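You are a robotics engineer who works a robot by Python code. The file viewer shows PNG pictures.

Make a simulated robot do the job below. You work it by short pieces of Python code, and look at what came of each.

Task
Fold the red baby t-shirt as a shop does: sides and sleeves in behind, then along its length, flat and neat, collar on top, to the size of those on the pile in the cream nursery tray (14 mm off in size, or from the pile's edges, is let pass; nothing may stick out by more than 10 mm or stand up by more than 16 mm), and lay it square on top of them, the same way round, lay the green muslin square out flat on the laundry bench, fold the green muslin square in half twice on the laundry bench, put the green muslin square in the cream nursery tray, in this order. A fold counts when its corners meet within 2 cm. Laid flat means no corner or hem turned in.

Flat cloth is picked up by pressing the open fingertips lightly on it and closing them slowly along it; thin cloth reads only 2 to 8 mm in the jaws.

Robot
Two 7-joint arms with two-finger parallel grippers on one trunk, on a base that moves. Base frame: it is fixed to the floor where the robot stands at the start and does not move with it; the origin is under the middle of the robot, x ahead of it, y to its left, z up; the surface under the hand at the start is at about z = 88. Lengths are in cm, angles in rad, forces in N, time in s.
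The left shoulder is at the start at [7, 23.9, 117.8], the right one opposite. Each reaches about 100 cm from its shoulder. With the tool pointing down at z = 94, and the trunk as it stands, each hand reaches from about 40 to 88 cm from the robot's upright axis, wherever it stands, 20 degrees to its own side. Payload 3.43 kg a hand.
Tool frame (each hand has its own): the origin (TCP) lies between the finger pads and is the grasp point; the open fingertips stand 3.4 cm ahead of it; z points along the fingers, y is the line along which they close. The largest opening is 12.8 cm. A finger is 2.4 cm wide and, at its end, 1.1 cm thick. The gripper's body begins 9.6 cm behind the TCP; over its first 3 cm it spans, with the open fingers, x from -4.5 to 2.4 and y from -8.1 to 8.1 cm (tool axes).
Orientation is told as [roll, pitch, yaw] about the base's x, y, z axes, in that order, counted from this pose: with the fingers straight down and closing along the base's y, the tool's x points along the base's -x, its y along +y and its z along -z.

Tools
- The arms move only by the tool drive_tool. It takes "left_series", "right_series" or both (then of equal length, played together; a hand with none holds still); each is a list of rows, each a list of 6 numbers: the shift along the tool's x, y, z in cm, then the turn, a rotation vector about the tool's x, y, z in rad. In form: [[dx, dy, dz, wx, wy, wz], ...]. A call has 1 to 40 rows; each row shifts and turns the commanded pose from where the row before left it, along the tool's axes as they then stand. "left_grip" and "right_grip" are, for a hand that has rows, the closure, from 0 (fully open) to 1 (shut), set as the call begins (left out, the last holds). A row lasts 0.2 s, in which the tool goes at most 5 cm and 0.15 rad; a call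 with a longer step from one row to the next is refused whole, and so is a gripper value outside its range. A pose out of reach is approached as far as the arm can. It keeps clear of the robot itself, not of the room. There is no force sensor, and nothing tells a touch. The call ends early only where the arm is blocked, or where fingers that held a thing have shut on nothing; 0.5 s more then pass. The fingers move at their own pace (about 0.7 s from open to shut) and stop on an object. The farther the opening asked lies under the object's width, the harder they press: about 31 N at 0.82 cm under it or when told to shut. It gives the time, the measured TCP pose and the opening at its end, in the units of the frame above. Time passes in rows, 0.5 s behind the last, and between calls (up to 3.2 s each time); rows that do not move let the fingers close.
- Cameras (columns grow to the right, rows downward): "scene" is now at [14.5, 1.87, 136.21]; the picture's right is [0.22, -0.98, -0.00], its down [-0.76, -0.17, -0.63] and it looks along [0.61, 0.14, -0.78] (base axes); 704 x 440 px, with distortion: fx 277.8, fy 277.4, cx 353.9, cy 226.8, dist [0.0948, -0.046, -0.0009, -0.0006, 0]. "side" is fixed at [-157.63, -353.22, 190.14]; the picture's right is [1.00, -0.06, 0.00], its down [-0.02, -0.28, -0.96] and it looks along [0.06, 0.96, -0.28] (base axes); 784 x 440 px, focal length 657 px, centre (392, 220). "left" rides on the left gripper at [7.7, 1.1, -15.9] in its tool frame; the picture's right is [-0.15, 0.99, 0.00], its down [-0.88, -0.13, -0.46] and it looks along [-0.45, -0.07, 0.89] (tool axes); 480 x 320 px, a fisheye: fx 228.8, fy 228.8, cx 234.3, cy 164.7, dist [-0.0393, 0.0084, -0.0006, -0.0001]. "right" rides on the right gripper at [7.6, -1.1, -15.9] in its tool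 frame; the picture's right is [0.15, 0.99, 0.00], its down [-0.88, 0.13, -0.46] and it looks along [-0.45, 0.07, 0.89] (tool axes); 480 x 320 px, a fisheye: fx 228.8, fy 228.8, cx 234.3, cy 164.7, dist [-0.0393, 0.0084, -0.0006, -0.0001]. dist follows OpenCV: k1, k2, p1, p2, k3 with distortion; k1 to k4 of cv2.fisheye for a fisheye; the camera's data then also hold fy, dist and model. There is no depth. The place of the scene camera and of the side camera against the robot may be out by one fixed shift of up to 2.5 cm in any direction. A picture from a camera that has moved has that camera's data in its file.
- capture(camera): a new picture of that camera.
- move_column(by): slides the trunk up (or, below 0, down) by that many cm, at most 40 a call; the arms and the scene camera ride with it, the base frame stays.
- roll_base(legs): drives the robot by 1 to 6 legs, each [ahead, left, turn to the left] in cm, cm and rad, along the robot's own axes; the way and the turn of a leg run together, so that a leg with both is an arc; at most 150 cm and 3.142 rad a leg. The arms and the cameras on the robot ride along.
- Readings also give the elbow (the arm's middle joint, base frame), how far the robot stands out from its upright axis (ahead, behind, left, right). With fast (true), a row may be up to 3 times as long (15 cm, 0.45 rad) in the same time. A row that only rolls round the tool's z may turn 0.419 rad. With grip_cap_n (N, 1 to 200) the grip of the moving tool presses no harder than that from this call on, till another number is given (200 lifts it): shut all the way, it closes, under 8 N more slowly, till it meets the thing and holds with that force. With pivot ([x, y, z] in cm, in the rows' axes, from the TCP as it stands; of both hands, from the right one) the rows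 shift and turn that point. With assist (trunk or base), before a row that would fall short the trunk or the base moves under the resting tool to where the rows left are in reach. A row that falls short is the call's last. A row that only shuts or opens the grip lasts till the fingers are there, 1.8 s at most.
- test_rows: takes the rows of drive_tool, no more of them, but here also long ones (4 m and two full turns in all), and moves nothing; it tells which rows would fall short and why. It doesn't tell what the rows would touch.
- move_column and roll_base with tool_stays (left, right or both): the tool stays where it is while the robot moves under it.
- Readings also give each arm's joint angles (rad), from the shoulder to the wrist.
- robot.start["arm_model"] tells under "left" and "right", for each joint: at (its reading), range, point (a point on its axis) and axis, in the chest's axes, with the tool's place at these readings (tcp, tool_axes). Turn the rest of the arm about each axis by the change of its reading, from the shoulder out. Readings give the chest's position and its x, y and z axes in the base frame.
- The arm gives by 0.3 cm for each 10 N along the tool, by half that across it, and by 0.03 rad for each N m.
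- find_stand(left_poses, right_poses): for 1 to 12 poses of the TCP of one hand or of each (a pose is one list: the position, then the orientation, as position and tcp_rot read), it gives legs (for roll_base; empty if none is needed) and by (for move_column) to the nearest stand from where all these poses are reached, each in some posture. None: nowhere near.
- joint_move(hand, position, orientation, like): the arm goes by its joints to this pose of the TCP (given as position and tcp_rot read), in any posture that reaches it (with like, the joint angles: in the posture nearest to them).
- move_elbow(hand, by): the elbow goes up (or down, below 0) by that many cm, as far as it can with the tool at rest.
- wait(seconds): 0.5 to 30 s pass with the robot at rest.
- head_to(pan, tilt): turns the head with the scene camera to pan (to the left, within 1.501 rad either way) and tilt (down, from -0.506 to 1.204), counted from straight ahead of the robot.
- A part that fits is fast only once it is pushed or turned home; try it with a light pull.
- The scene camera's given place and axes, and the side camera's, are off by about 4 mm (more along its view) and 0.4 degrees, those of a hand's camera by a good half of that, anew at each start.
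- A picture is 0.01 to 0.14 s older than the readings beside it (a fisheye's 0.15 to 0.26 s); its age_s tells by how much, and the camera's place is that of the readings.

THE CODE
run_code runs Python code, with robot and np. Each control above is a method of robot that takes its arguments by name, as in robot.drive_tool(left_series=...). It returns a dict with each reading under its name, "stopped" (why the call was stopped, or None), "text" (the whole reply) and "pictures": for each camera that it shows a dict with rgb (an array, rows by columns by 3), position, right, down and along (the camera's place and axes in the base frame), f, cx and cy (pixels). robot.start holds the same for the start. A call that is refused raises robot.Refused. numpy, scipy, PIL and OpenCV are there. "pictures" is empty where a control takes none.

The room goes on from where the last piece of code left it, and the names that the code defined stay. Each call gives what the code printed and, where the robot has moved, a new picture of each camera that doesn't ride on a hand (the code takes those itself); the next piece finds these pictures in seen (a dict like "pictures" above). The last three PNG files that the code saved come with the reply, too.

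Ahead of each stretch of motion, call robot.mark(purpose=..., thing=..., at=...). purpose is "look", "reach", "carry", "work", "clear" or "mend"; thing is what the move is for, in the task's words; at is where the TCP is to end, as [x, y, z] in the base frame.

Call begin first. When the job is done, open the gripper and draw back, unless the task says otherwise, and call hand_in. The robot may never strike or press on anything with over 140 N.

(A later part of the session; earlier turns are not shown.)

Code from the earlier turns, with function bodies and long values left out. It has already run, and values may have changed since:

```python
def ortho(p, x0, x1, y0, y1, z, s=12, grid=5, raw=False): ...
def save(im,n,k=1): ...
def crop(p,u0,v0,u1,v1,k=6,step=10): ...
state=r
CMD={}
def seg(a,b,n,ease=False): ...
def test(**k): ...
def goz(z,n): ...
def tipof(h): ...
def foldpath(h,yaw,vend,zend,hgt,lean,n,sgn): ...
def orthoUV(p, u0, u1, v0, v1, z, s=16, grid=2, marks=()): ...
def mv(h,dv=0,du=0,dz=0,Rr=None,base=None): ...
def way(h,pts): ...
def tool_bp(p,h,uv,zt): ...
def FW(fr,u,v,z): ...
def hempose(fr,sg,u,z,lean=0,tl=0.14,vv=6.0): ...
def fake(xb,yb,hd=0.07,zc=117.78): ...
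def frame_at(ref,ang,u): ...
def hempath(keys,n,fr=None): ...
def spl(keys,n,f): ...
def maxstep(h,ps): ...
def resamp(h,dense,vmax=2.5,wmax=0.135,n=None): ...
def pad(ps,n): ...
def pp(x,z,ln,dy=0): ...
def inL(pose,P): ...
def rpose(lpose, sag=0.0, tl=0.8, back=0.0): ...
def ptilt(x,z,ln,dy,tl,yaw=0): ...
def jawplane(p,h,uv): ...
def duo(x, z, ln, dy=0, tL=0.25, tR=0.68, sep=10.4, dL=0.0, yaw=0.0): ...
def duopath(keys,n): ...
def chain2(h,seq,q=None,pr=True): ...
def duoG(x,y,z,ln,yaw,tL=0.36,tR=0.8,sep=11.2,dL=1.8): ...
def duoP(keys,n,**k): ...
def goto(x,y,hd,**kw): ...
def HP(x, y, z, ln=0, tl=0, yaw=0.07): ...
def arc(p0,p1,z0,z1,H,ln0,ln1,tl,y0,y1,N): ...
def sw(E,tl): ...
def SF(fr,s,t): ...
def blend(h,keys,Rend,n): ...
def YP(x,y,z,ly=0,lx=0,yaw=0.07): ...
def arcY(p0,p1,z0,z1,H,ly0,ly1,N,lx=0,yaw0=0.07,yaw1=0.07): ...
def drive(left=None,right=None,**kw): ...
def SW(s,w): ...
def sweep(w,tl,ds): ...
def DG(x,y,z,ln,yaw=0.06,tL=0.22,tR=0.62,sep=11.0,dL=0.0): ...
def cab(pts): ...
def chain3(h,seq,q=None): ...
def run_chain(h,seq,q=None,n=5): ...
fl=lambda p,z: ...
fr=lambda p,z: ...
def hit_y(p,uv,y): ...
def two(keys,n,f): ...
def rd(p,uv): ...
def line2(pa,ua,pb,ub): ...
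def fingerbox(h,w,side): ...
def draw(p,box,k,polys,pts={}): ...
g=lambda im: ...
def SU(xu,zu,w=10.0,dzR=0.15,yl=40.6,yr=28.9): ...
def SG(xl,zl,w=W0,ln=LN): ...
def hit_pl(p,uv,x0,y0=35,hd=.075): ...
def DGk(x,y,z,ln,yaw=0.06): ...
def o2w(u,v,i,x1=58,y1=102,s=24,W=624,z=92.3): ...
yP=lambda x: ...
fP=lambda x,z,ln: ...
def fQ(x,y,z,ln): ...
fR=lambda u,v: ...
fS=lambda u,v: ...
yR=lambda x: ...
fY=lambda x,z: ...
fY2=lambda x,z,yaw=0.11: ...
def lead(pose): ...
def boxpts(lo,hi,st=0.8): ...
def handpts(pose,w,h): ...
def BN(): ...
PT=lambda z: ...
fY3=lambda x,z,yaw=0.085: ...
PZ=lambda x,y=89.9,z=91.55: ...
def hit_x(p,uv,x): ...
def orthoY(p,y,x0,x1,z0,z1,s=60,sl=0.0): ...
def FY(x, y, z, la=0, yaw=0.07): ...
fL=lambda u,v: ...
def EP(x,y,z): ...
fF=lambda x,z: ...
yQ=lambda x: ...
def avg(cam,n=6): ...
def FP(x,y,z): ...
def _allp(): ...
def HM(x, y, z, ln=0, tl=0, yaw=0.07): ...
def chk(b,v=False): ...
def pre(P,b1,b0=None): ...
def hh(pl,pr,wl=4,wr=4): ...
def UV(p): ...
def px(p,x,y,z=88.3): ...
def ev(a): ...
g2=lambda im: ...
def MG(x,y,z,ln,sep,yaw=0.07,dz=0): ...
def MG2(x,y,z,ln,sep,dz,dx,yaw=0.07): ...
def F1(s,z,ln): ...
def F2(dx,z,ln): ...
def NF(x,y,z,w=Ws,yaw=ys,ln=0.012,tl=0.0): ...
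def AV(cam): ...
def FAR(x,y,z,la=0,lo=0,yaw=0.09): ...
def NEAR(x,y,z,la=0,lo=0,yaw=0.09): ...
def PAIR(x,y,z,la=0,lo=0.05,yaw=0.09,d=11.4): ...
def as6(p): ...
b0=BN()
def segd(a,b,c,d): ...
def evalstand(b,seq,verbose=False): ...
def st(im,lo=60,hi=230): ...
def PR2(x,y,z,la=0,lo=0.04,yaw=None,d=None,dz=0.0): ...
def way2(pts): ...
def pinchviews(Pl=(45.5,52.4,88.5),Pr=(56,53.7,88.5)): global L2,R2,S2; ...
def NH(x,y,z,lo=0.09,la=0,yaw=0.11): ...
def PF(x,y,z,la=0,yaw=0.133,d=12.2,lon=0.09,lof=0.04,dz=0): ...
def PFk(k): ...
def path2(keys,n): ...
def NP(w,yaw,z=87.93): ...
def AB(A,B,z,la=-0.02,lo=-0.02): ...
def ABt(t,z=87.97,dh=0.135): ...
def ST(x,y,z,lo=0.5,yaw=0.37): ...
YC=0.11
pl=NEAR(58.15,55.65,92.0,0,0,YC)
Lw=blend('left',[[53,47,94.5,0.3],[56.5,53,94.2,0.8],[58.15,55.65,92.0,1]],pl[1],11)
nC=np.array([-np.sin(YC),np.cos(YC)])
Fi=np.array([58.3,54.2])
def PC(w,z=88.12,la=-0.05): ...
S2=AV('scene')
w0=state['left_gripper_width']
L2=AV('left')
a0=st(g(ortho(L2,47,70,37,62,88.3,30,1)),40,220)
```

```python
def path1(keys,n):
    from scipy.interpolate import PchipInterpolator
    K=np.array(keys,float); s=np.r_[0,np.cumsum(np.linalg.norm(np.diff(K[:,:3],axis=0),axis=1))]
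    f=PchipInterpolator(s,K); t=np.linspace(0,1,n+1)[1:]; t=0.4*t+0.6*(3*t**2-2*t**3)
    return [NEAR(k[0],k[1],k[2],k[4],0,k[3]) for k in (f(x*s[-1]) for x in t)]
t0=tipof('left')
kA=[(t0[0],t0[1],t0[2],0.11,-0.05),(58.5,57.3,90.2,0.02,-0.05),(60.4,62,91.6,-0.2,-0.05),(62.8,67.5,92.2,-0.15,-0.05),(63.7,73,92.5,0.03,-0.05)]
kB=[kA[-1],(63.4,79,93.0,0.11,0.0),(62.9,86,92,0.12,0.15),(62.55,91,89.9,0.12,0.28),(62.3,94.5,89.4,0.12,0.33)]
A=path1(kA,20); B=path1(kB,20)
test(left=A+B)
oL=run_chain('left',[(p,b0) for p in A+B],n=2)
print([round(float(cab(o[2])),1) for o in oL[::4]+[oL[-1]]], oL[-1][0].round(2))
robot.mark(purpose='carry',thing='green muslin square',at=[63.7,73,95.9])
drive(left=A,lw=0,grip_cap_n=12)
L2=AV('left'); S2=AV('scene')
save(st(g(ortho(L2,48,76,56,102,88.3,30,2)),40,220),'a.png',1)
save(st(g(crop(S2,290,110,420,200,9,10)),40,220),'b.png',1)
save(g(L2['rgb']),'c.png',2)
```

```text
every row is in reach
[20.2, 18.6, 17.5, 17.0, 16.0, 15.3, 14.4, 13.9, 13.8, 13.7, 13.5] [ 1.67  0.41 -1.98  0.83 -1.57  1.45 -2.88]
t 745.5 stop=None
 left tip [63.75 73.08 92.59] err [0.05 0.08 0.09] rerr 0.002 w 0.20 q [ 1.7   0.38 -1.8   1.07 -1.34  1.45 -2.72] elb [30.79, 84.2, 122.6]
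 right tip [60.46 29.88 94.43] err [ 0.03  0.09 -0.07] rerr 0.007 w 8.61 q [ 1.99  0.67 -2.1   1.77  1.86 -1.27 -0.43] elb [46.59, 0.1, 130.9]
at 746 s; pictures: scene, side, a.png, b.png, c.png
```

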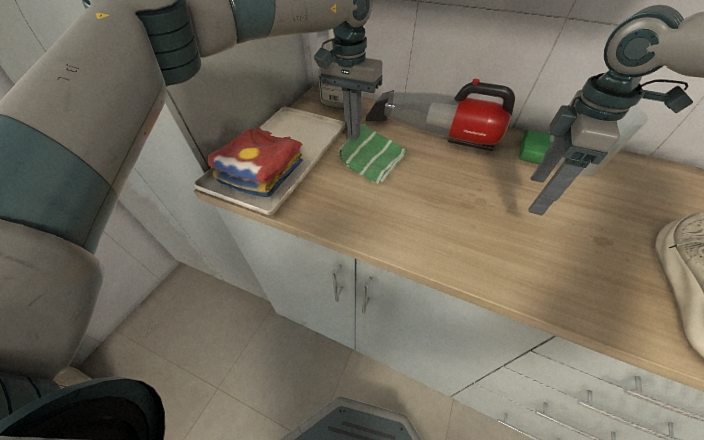

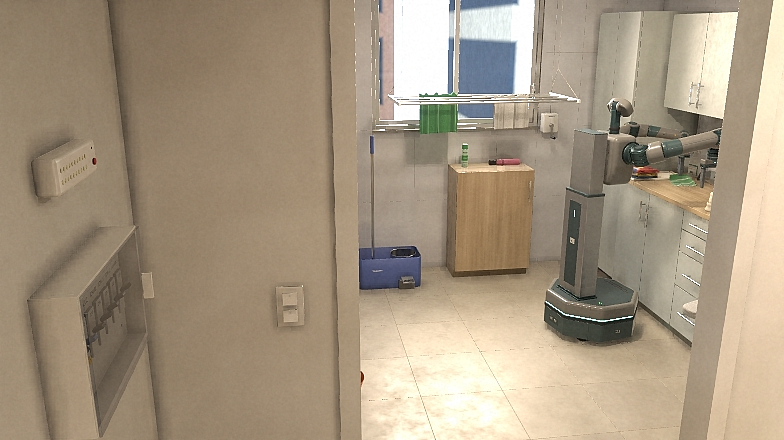

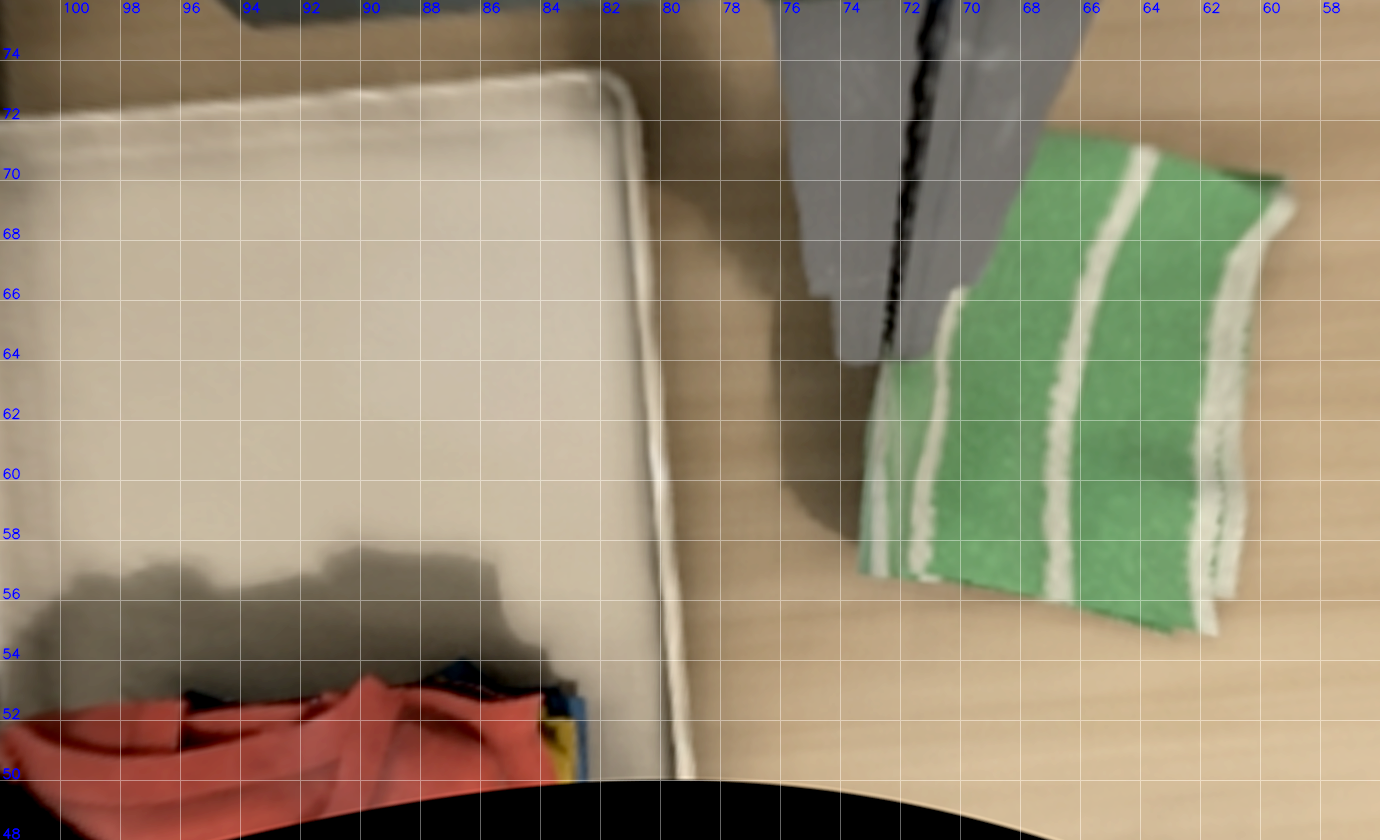

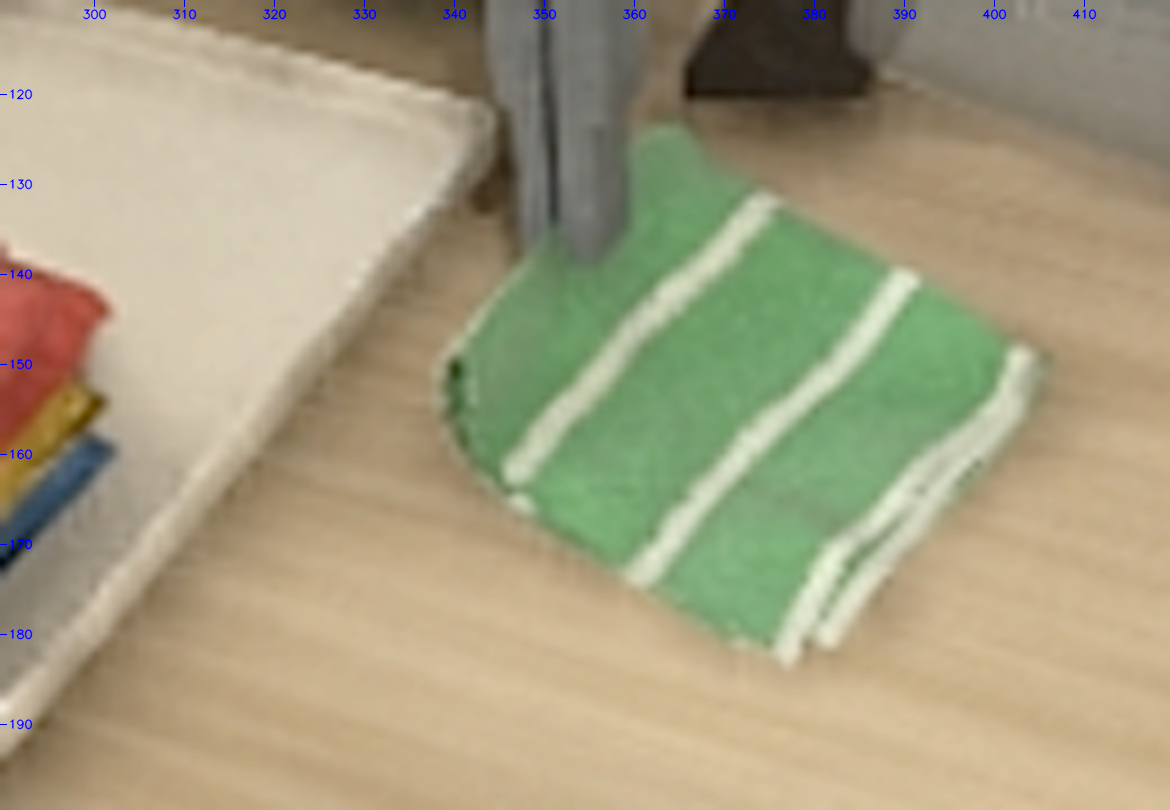

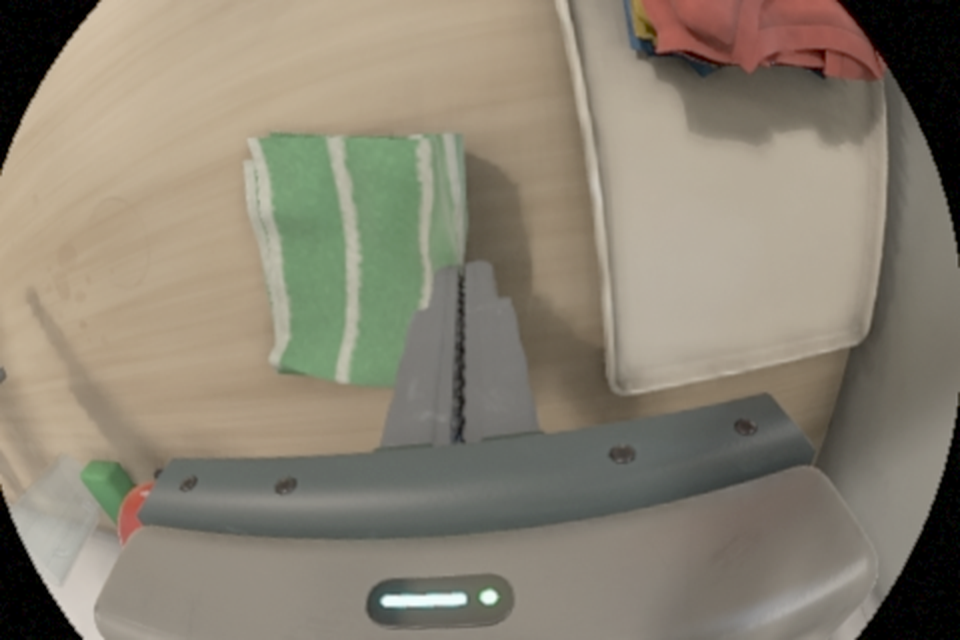

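```python
t0=tipof('left')
kB=[(t0[0],t0[1],t0[2],0.03,-0.05),(64.15,77,92.6,0.03,-0.05),(63.85,82,92.4,0.07,-0.02),(63.3,87.5,91.3,0.11,0.1),(62.85,91,90.7,0.13,0.22)]
kC=[kB[-1],(62.4,94.5,89.8,0.16,0.36),(61.9,97.4,89.45,0.18,0.45)]
B=path1(kB,18); C=path1(kC,9)
test(left=B+C)
oL=run_chain('left',[(p,b0) for p in B+C],n=2)
print([round(float(cab(o[2])),1) for o in oL[::4]+[oL[-1]]], oL[-1][0].round(2))
wall=lambda H:(101+0.07*(H[:,0]-49)-H[:,1]).min().round(1)
print([wall(handpts(p,0.3,'left')) for p in (B+C)[12::2]])
robot.mark(purpose='carry',thing='green muslin square',at=[61.9,95.9,92.5])
drive(left=B)
L2=AV('left'); S2=AV('scene')
save(st(g(ortho(L2,48,76,70,104,88.5,36,1)),40,220),'a.png',1)
save(st(g(crop(S2,255,95,375,185,9,10)),40,220),'b.png',1)
save(g(L2['rgb']),'c.png',2)
```

```text
every row is in reach
[15.5, 14.9, 14.0, 13.5, 13.6, 14.0, 14.5, 14.6] [ 1.66  0.38 -2.04  0.77 -1.63  1.46 -2.84]
[np.float64(7.9), np.float64(6.6), np.float64(5.9), np.float64(5.5), np.float64(4.9), np.float64(4.0), np.float64(3.0), np.float64(2.4)]
t 749.9 stop=None
 left tip [62.91 91.13 90.82] err [0.06 0.12 0.12] rerr 0.003 w 0.20 q [ 1.69  0.43 -1.91  0.88 -1.52  1.48 -2.86] elb [29.5, 86.2, 121.6]
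 right tip [60.45 29.91 94.43] err [ 0.02  0.12 -0.07] rerr 0.007 w 8.61 q [ 1.99  0.67 -2.1   1.77  1.86 -1.27 -0.43] elb [46.59, 0.1, 130.9]
at 750 s; pictures: scene, side, a.png, b.png, c.png
```

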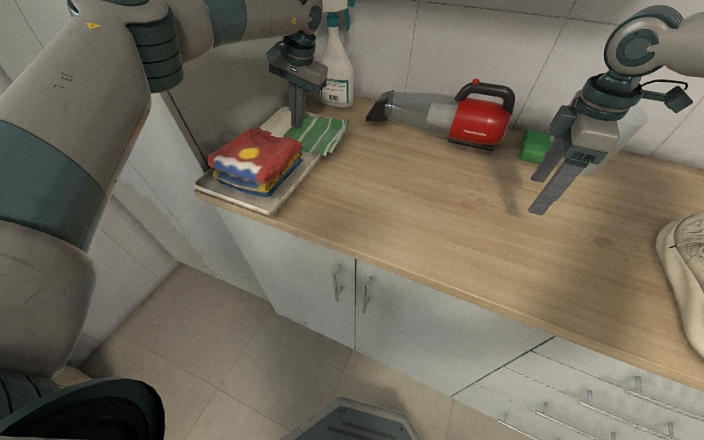

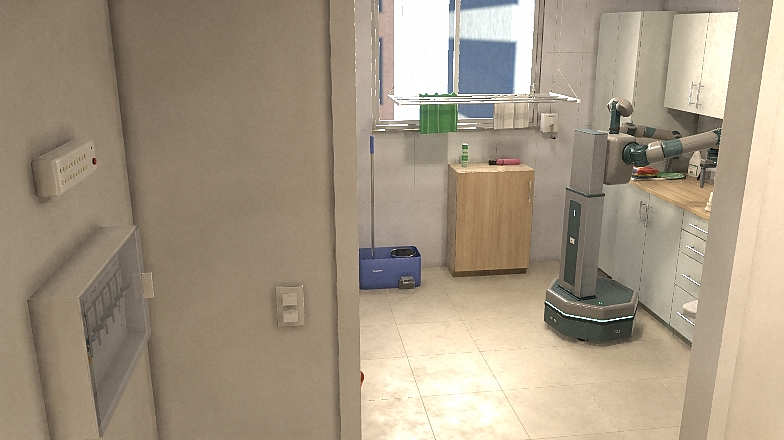

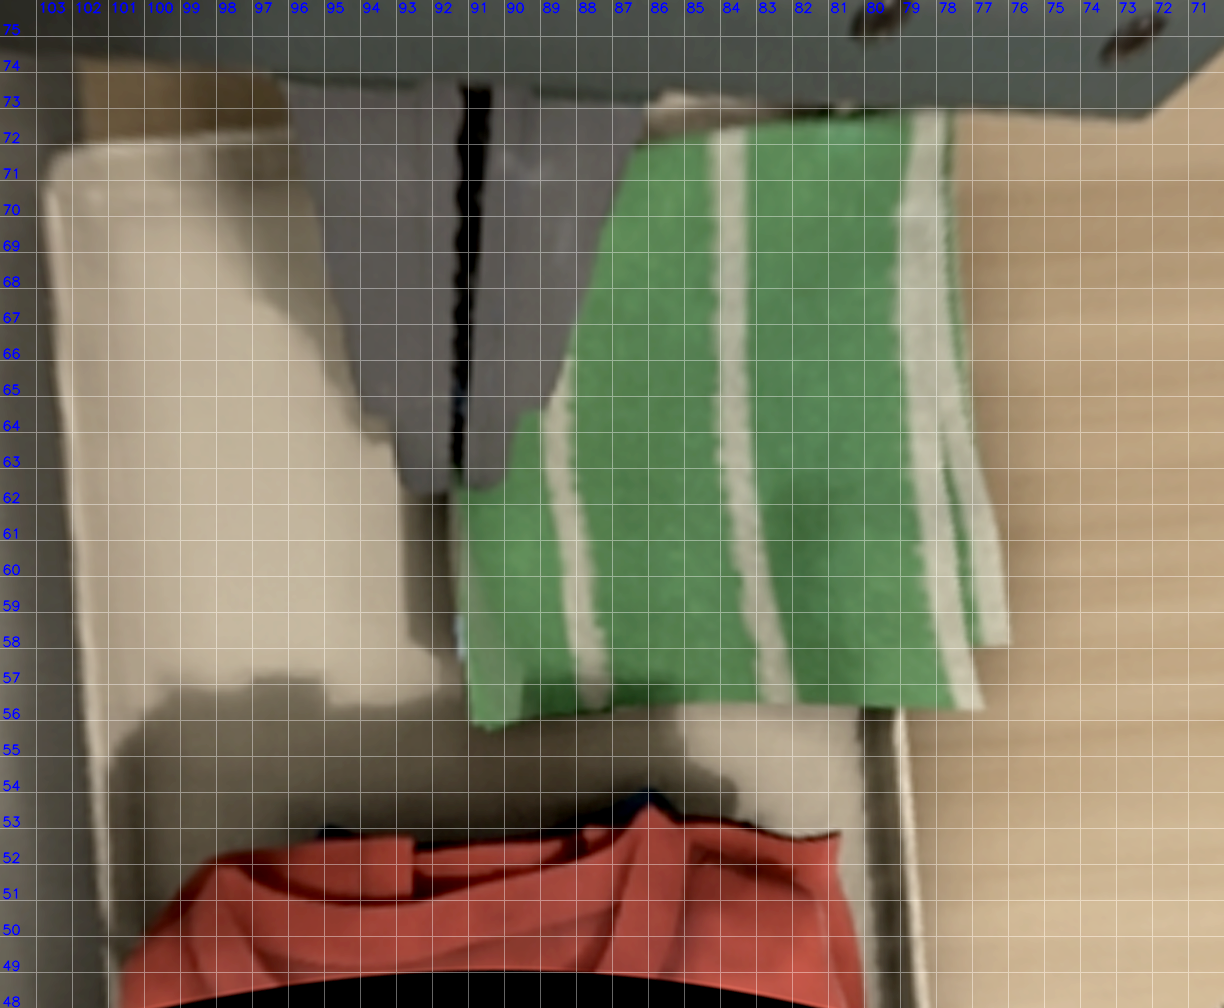

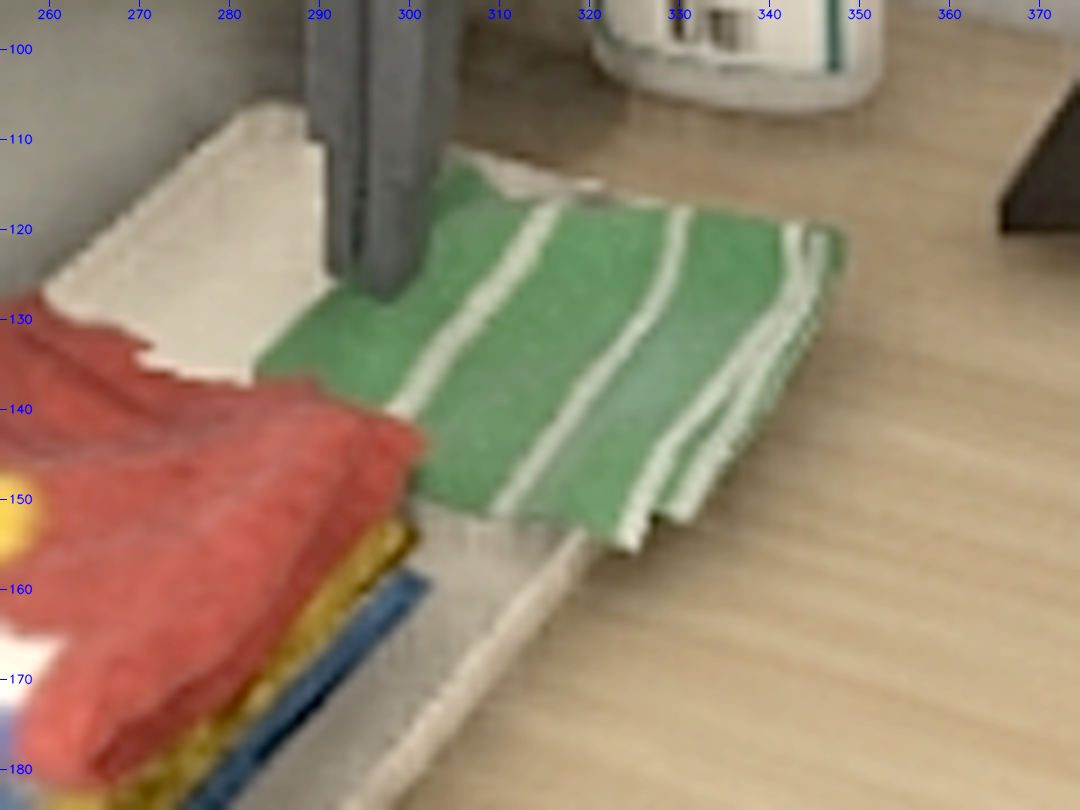

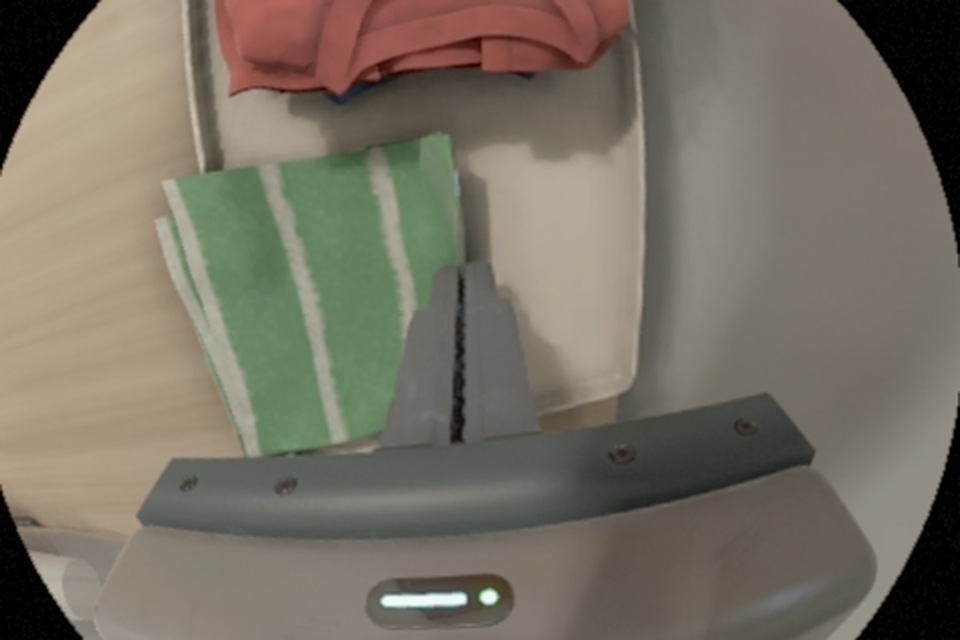

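```python
t0=tipof('left')
kC=[(t0[0],t0[1],t0[2],0.13,0.22),(62.4,94.3,89.8,0.16,0.36),(61.9,97.3,89.4,0.18,0.45)]
C=path1(kC,10)
drive(left=C)
L2=AV('left'); S2=AV('scene')
save(st(g(ortho(L2,48,76,76,104,88.5,40,1)),40,220),'a.png',1)
save(st(g(crop(S2,255,95,375,185,9,10)),40,220),'b.png',1)
```

```text
t 753.2 stop=None
 left tip [61.95 97.41 89.51] err [0.04 0.1  0.11] rerr 0.006 w 0.20 q [ 1.67  0.41 -2.01  0.83 -1.66  1.47 -2.81] elb [30.2, 85.5, 120.7]
 right tip [60.45 29.91 94.43] err [ 0.02  0.12 -0.07] rerr 0.007 w 8.61 q [ 1.99  0.67 -2.1   1.77  1.86 -1.27 -0.43] elb [46.59, 0.1, 130.9]
at 753 s; pictures: scene, side, a.png, b.png
```

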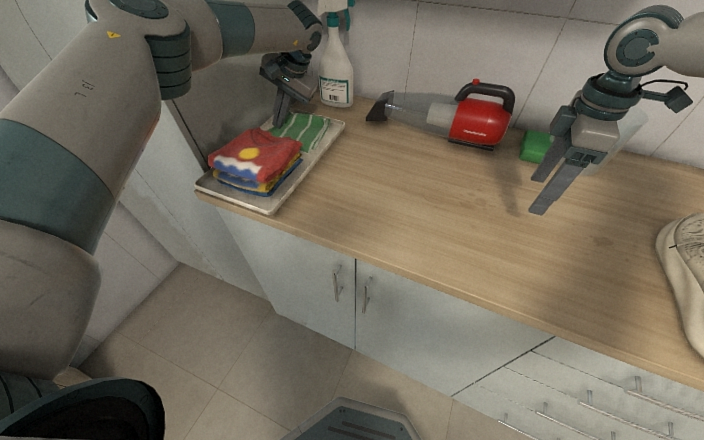

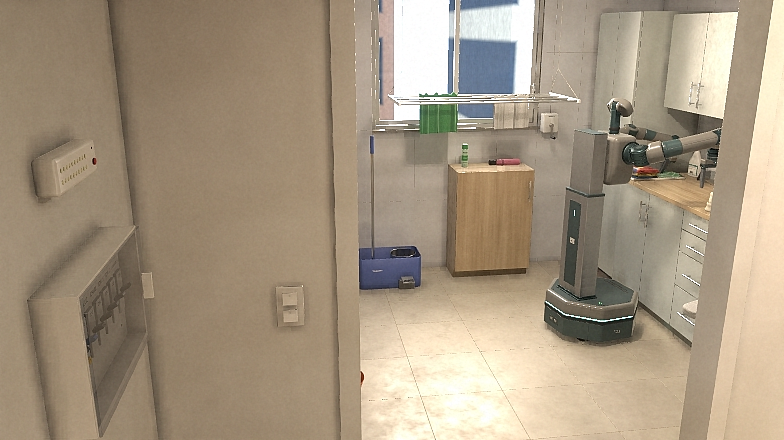

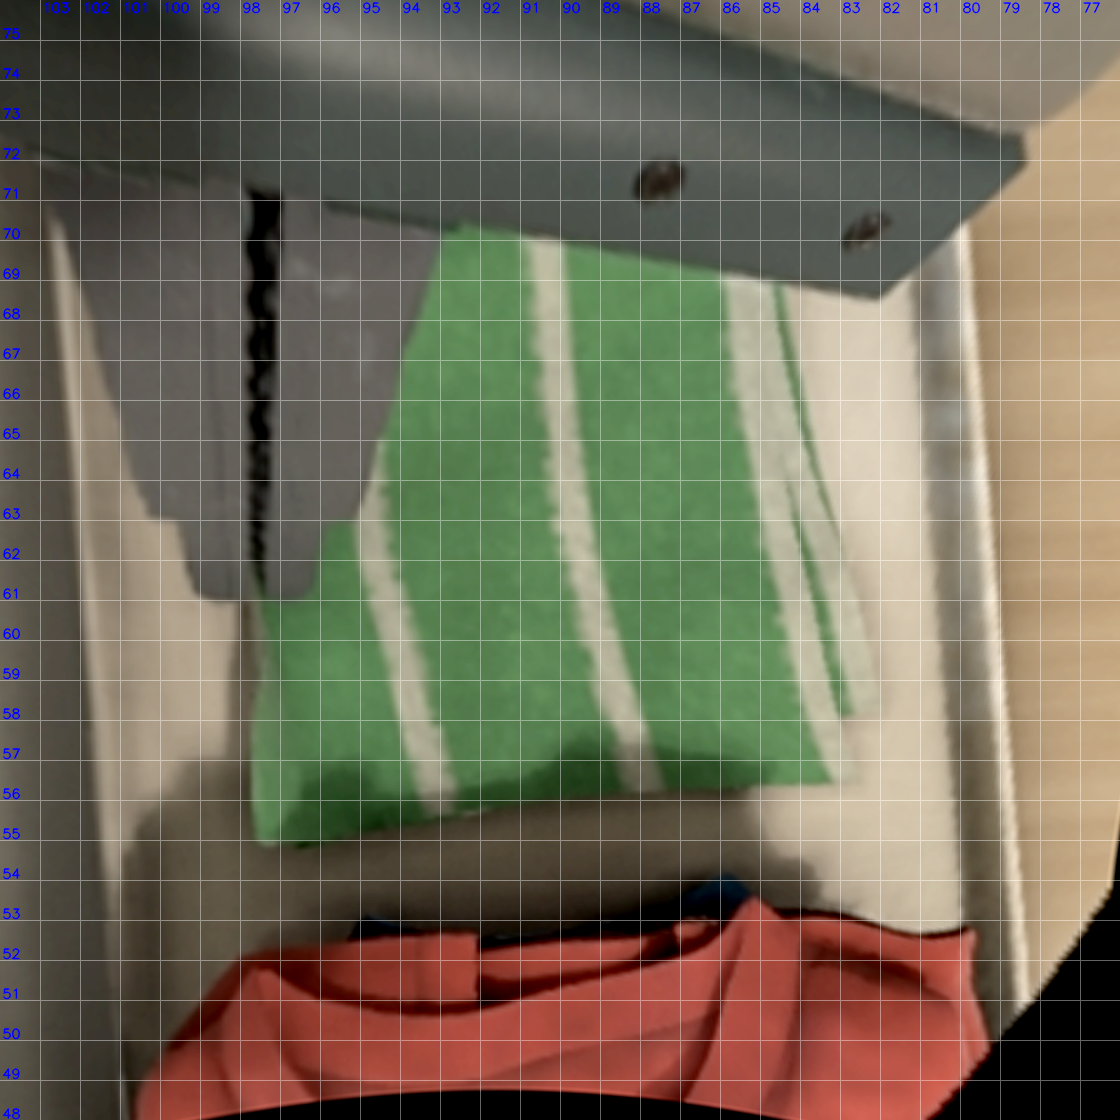

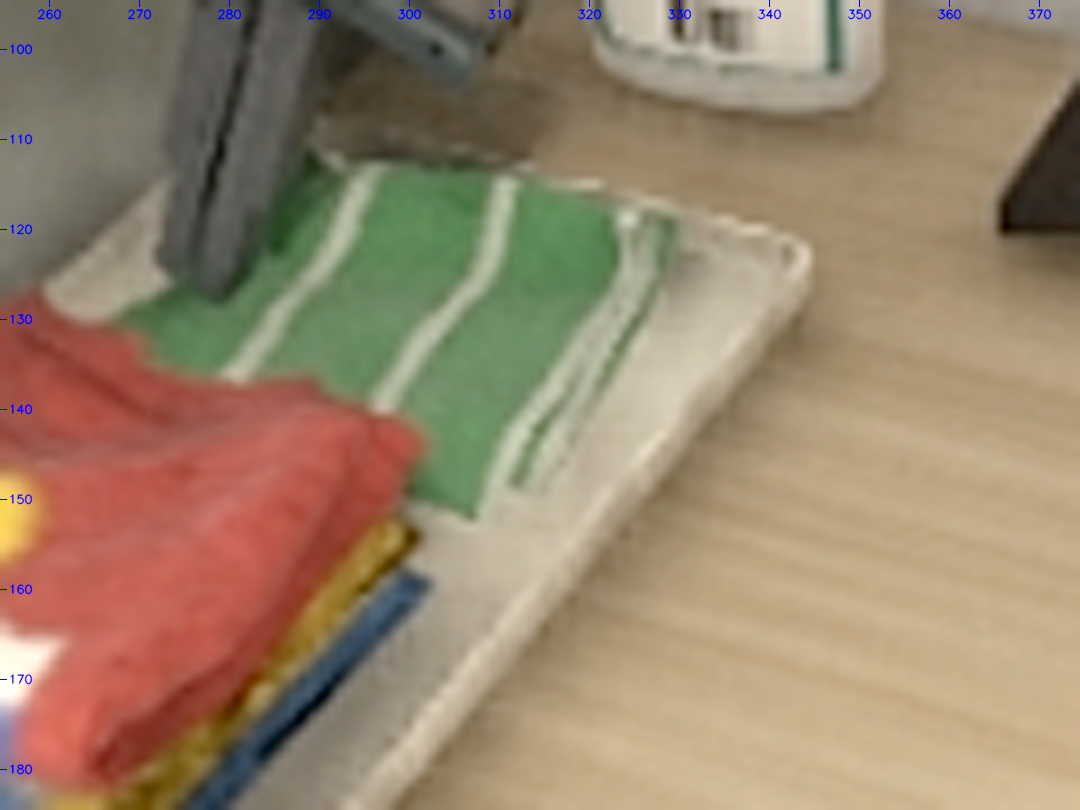

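```python
p1=NEAR(61.75,98.1,89.5,0.5,0,0.18)
print(wall(handpts(p1,1.4,'left')))
drive(left=way('left',[(p1,3)]),quiet=True)
robot.mark(purpose='clear',thing='green muslin square',at=[62.5,88,98])
p2=NEAR(61.75,98.15,89.85,0.5,0,0.18)
drive(left=way('left',[(p2,1)]),lw=1.4,grip_cap_n=200)
p3=NEAR(61.75,98.1,92.3,0.5,0,0.18)
p4=NEAR(63.0,88.5,94.5,0.05,0,0.2)
W=way('left',[(p3,3)])+seg(p3,p4,7,True)
print([wall(handpts(p,1.4,'left')) for p in W])
drive(left=W)
L2=AV('left'); S2=AV('scene')
save(st(g(ortho(L2,48,76,76,104,88.5,40,1)),40,220),'a.png',1)
save(st(g(crop(S2,255,95,375,185,9,10)),40,220),'b.png',1)
```

```text
1.6
t 755.3 stop=None
 left tip [61.82 98.22 89.95] err [0.06 0.06 0.1 ] rerr 0.003 w 1.40 q [ 1.68  0.4  -2.04  0.83 -1.69  1.48 -2.79] elb [30.4, 85.2, 120.8]
 right tip [60.45 29.91 94.43] err [ 0.02  0.12 -0.07] rerr 0.007 w 8.61 q [ 1.99  0.67 -2.1   1.77  1.86 -1.27 -0.43] elb [46.59, 0.1, 130.9]
[np.float64(1.5), np.float64(1.5), np.float64(1.6), np.float64(2.5), np.float64(3.1), np.float64(3.6), np.float64(4.1), np.float64(4.7), np.float64(5.1), np.float64(5.5)]
t 757.8 stop=None
 left tip [63.07 88.58 94.58] err [0.07 0.09 0.08] rerr 0.003 w 1.40 q [ 1.72  0.45 -1.83  0.84 -1.39  1.52 -2.86] elb [28.9, 86.8, 123.1]
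 right tip [60.45 29.91 94.43] err [ 0.02  0.12 -0.07] rerr 0.007 w 8.61 q [ 1.99  0.67 -2.1   1.77  1.86 -1.26 -0.43] elb [46.6, 0.1, 131.0]
at 758 s; pictures: scene, side, a.png, b.png
```

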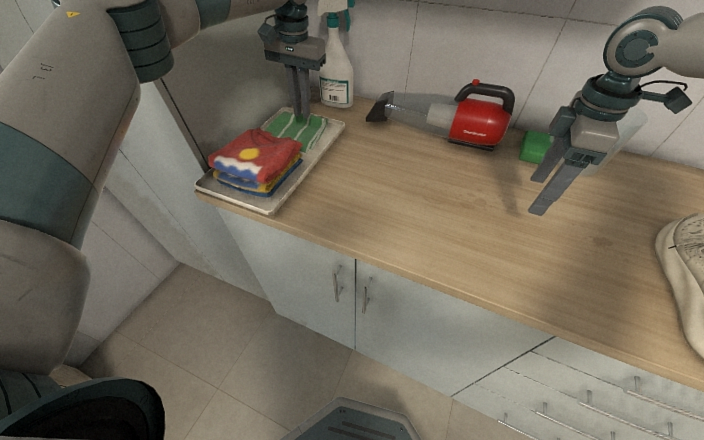

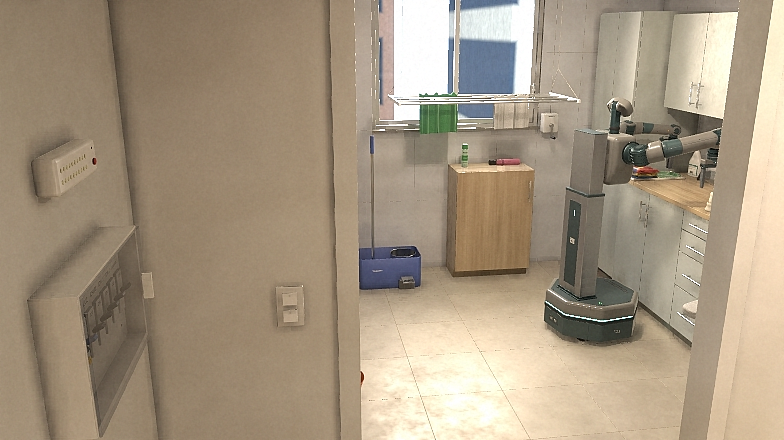

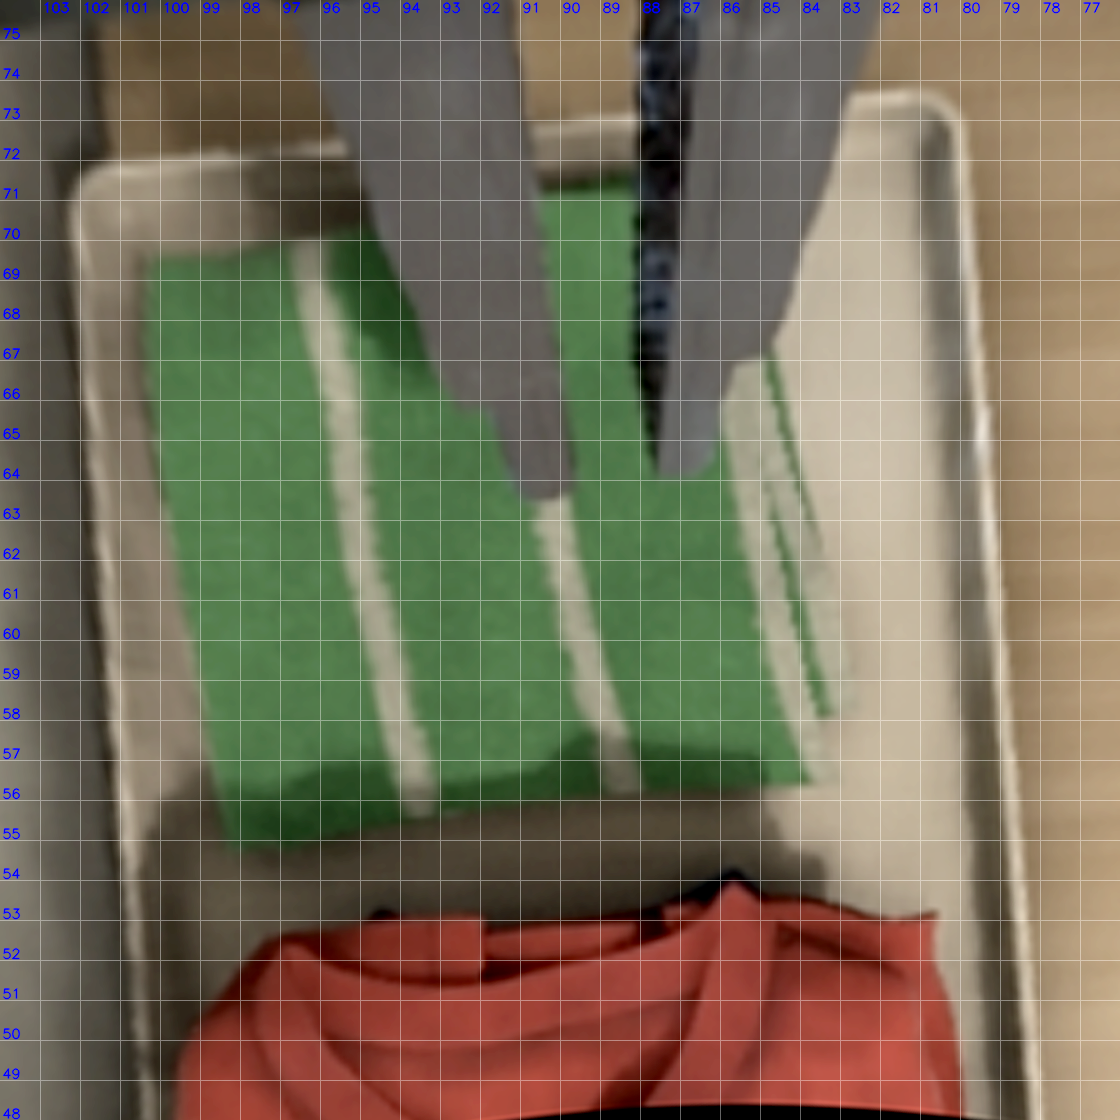

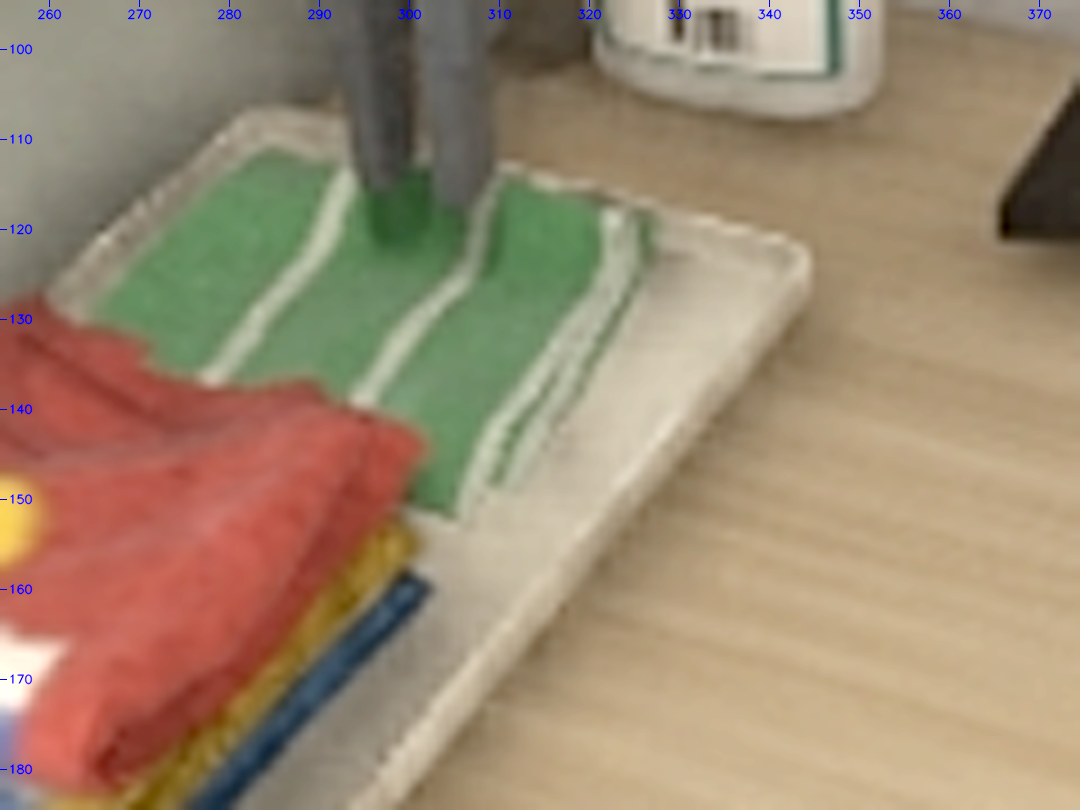

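```python
def enh(p,x0,x1,y0,y1,z,s):
    im=ortho(p,x0,x1,y0,y1,z,s,1000).astype(float)
    d=im[...,1]-im[...,0]
    lo,hi=np.percentile(d,2),np.percentile(d,2)+16
    m=np.clip((d-lo)/(hi-lo),0,1)
    out=st(g(ortho(p,x0,x1,y0,y1,z,s,1)),60,220)
    return np.hstack([out,(np.dstack([1-m]*3)*255).astype(np.uint8)])
save(enh(L2,54,66,80,89,88.5,75),'a.png',1)
save(st(g(ortho(L2,52,60,82,101,88.5,72,1)),15,130),'b.png',1)
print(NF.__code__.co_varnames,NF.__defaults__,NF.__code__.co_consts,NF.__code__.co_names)
p=NF(59.3,83.35,91,w=7.0,yaw=0.4,ln=0.027); print(p[0]+3.4*p[1][:,2])
```

```text
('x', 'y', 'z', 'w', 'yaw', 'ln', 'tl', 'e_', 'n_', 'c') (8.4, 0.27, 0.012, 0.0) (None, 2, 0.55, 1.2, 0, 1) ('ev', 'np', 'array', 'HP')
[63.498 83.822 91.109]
at 758 s; pictures: a.png, b.png
```

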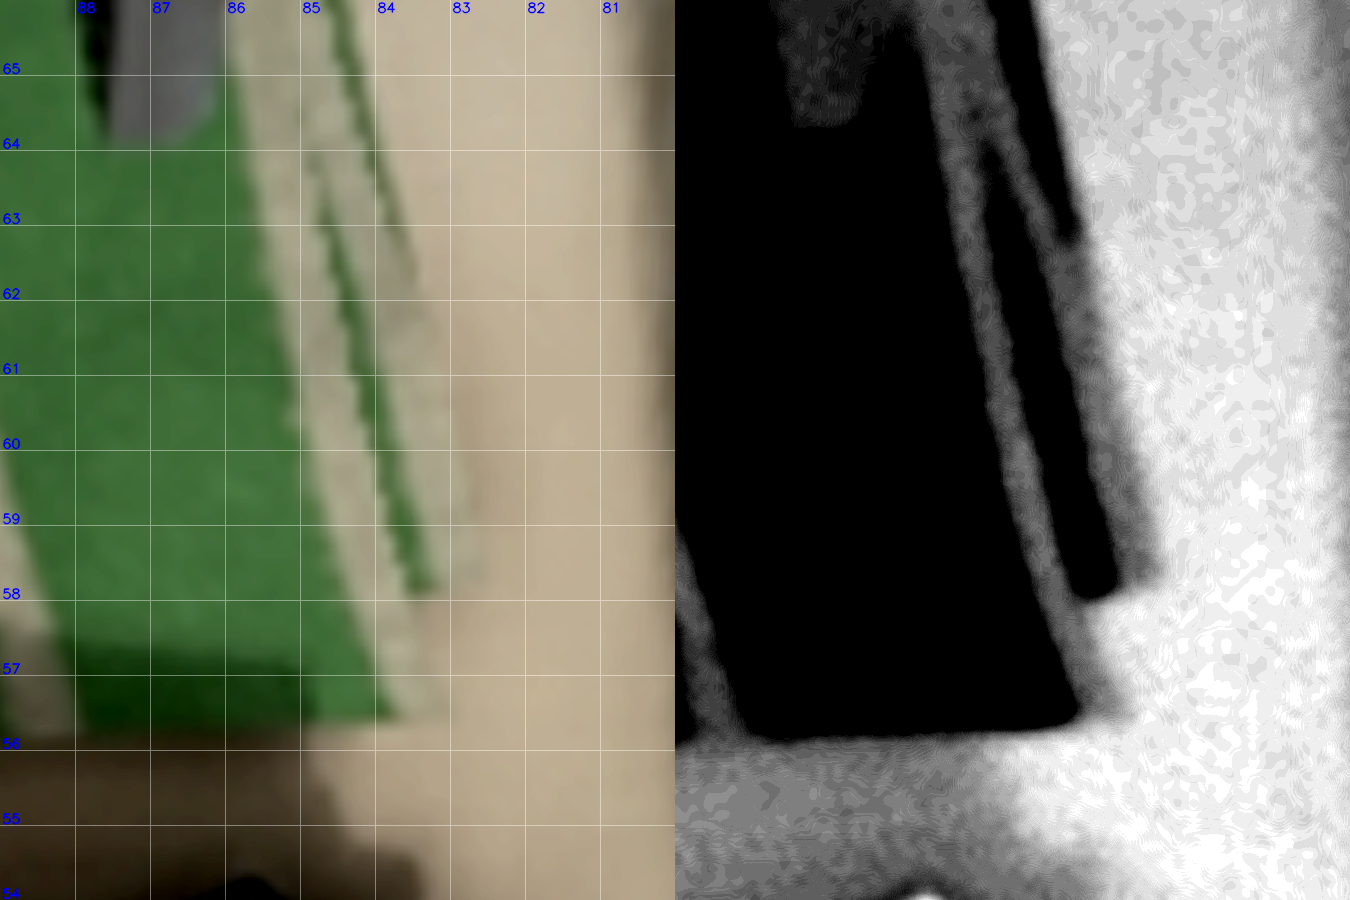

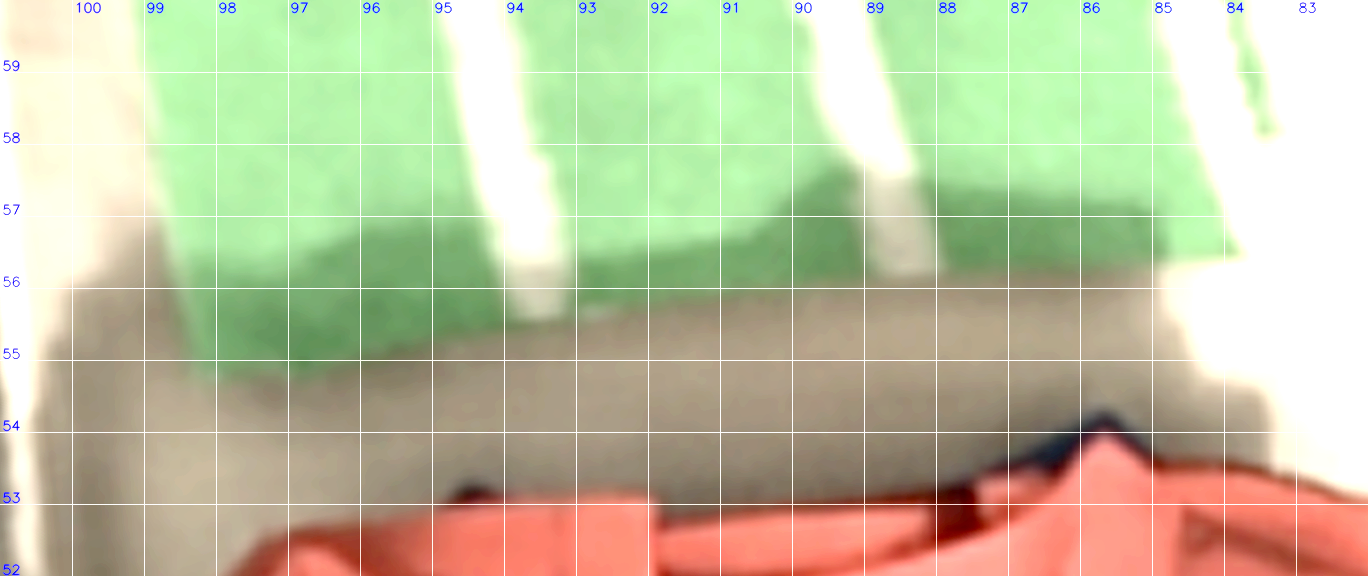

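```python
def NT(w,z,yaw=0.52): return NF(59.2,83.2,z,w=w,yaw=yaw,ln=0.027)
pe=NT(6.4,90.6); tp=pe[0]+3.4*pe[1][:,2]; print(tp)
W=blend('left',[[63,86.5,94.3,0.45],[63,84.8,93,0.92],[tp[0],tp[1],tp[2],1]],pe[1],14)
test(left=W+[NT(6.4,88.4)])
oL=run_chain('left',[(p,b0) for p in W],n=2); print([round(float(cab(o[2])),1) for o in oL[::3]],[wall(handpts(p,6.4,'left')) for p in W[::2]])
robot.mark(purpose='mend',thing='green muslin square',at=[float(tp[0]),float(tp[1]),94.0])
drive(left=W,lw=6.4,grip_cap_n=200)
L2=AV('left'); S2=AV('scene')
save(enh(L2,53,73,78,93,88.55,45),'a.png',1)
save(g(L2['rgb']),'b.png',2)
```

```text
[63.051 84.022 90.701]
every row is in reach
[13.0, 13.0, 12.7, 12.5, 12.6] [np.float64(5.4), np.float64(6.0), np.float64(8.0), np.float64(11.4), np.float64(10.8), np.float64(10.2), np.float64(10.4)]
t 762.8 stop=None
 left tip [63.09 84.16 90.78] err [0.04 0.12 0.08] rerr 0.004 w 6.45 q [ 1.73  0.46 -1.94  0.99 -1.31  1.38 -0.84] elb [28.6, 87.2, 122.9]
 right tip [60.45 29.92 94.43] err [ 0.02  0.13 -0.07] rerr 0.007 w 8.61 q [ 1.99  0.67 -2.1   1.77  1.86 -1.27 -0.43] elb [46.6, 0.1, 130.9]
at 763 s; pictures: scene, side, a.png, b.png
```

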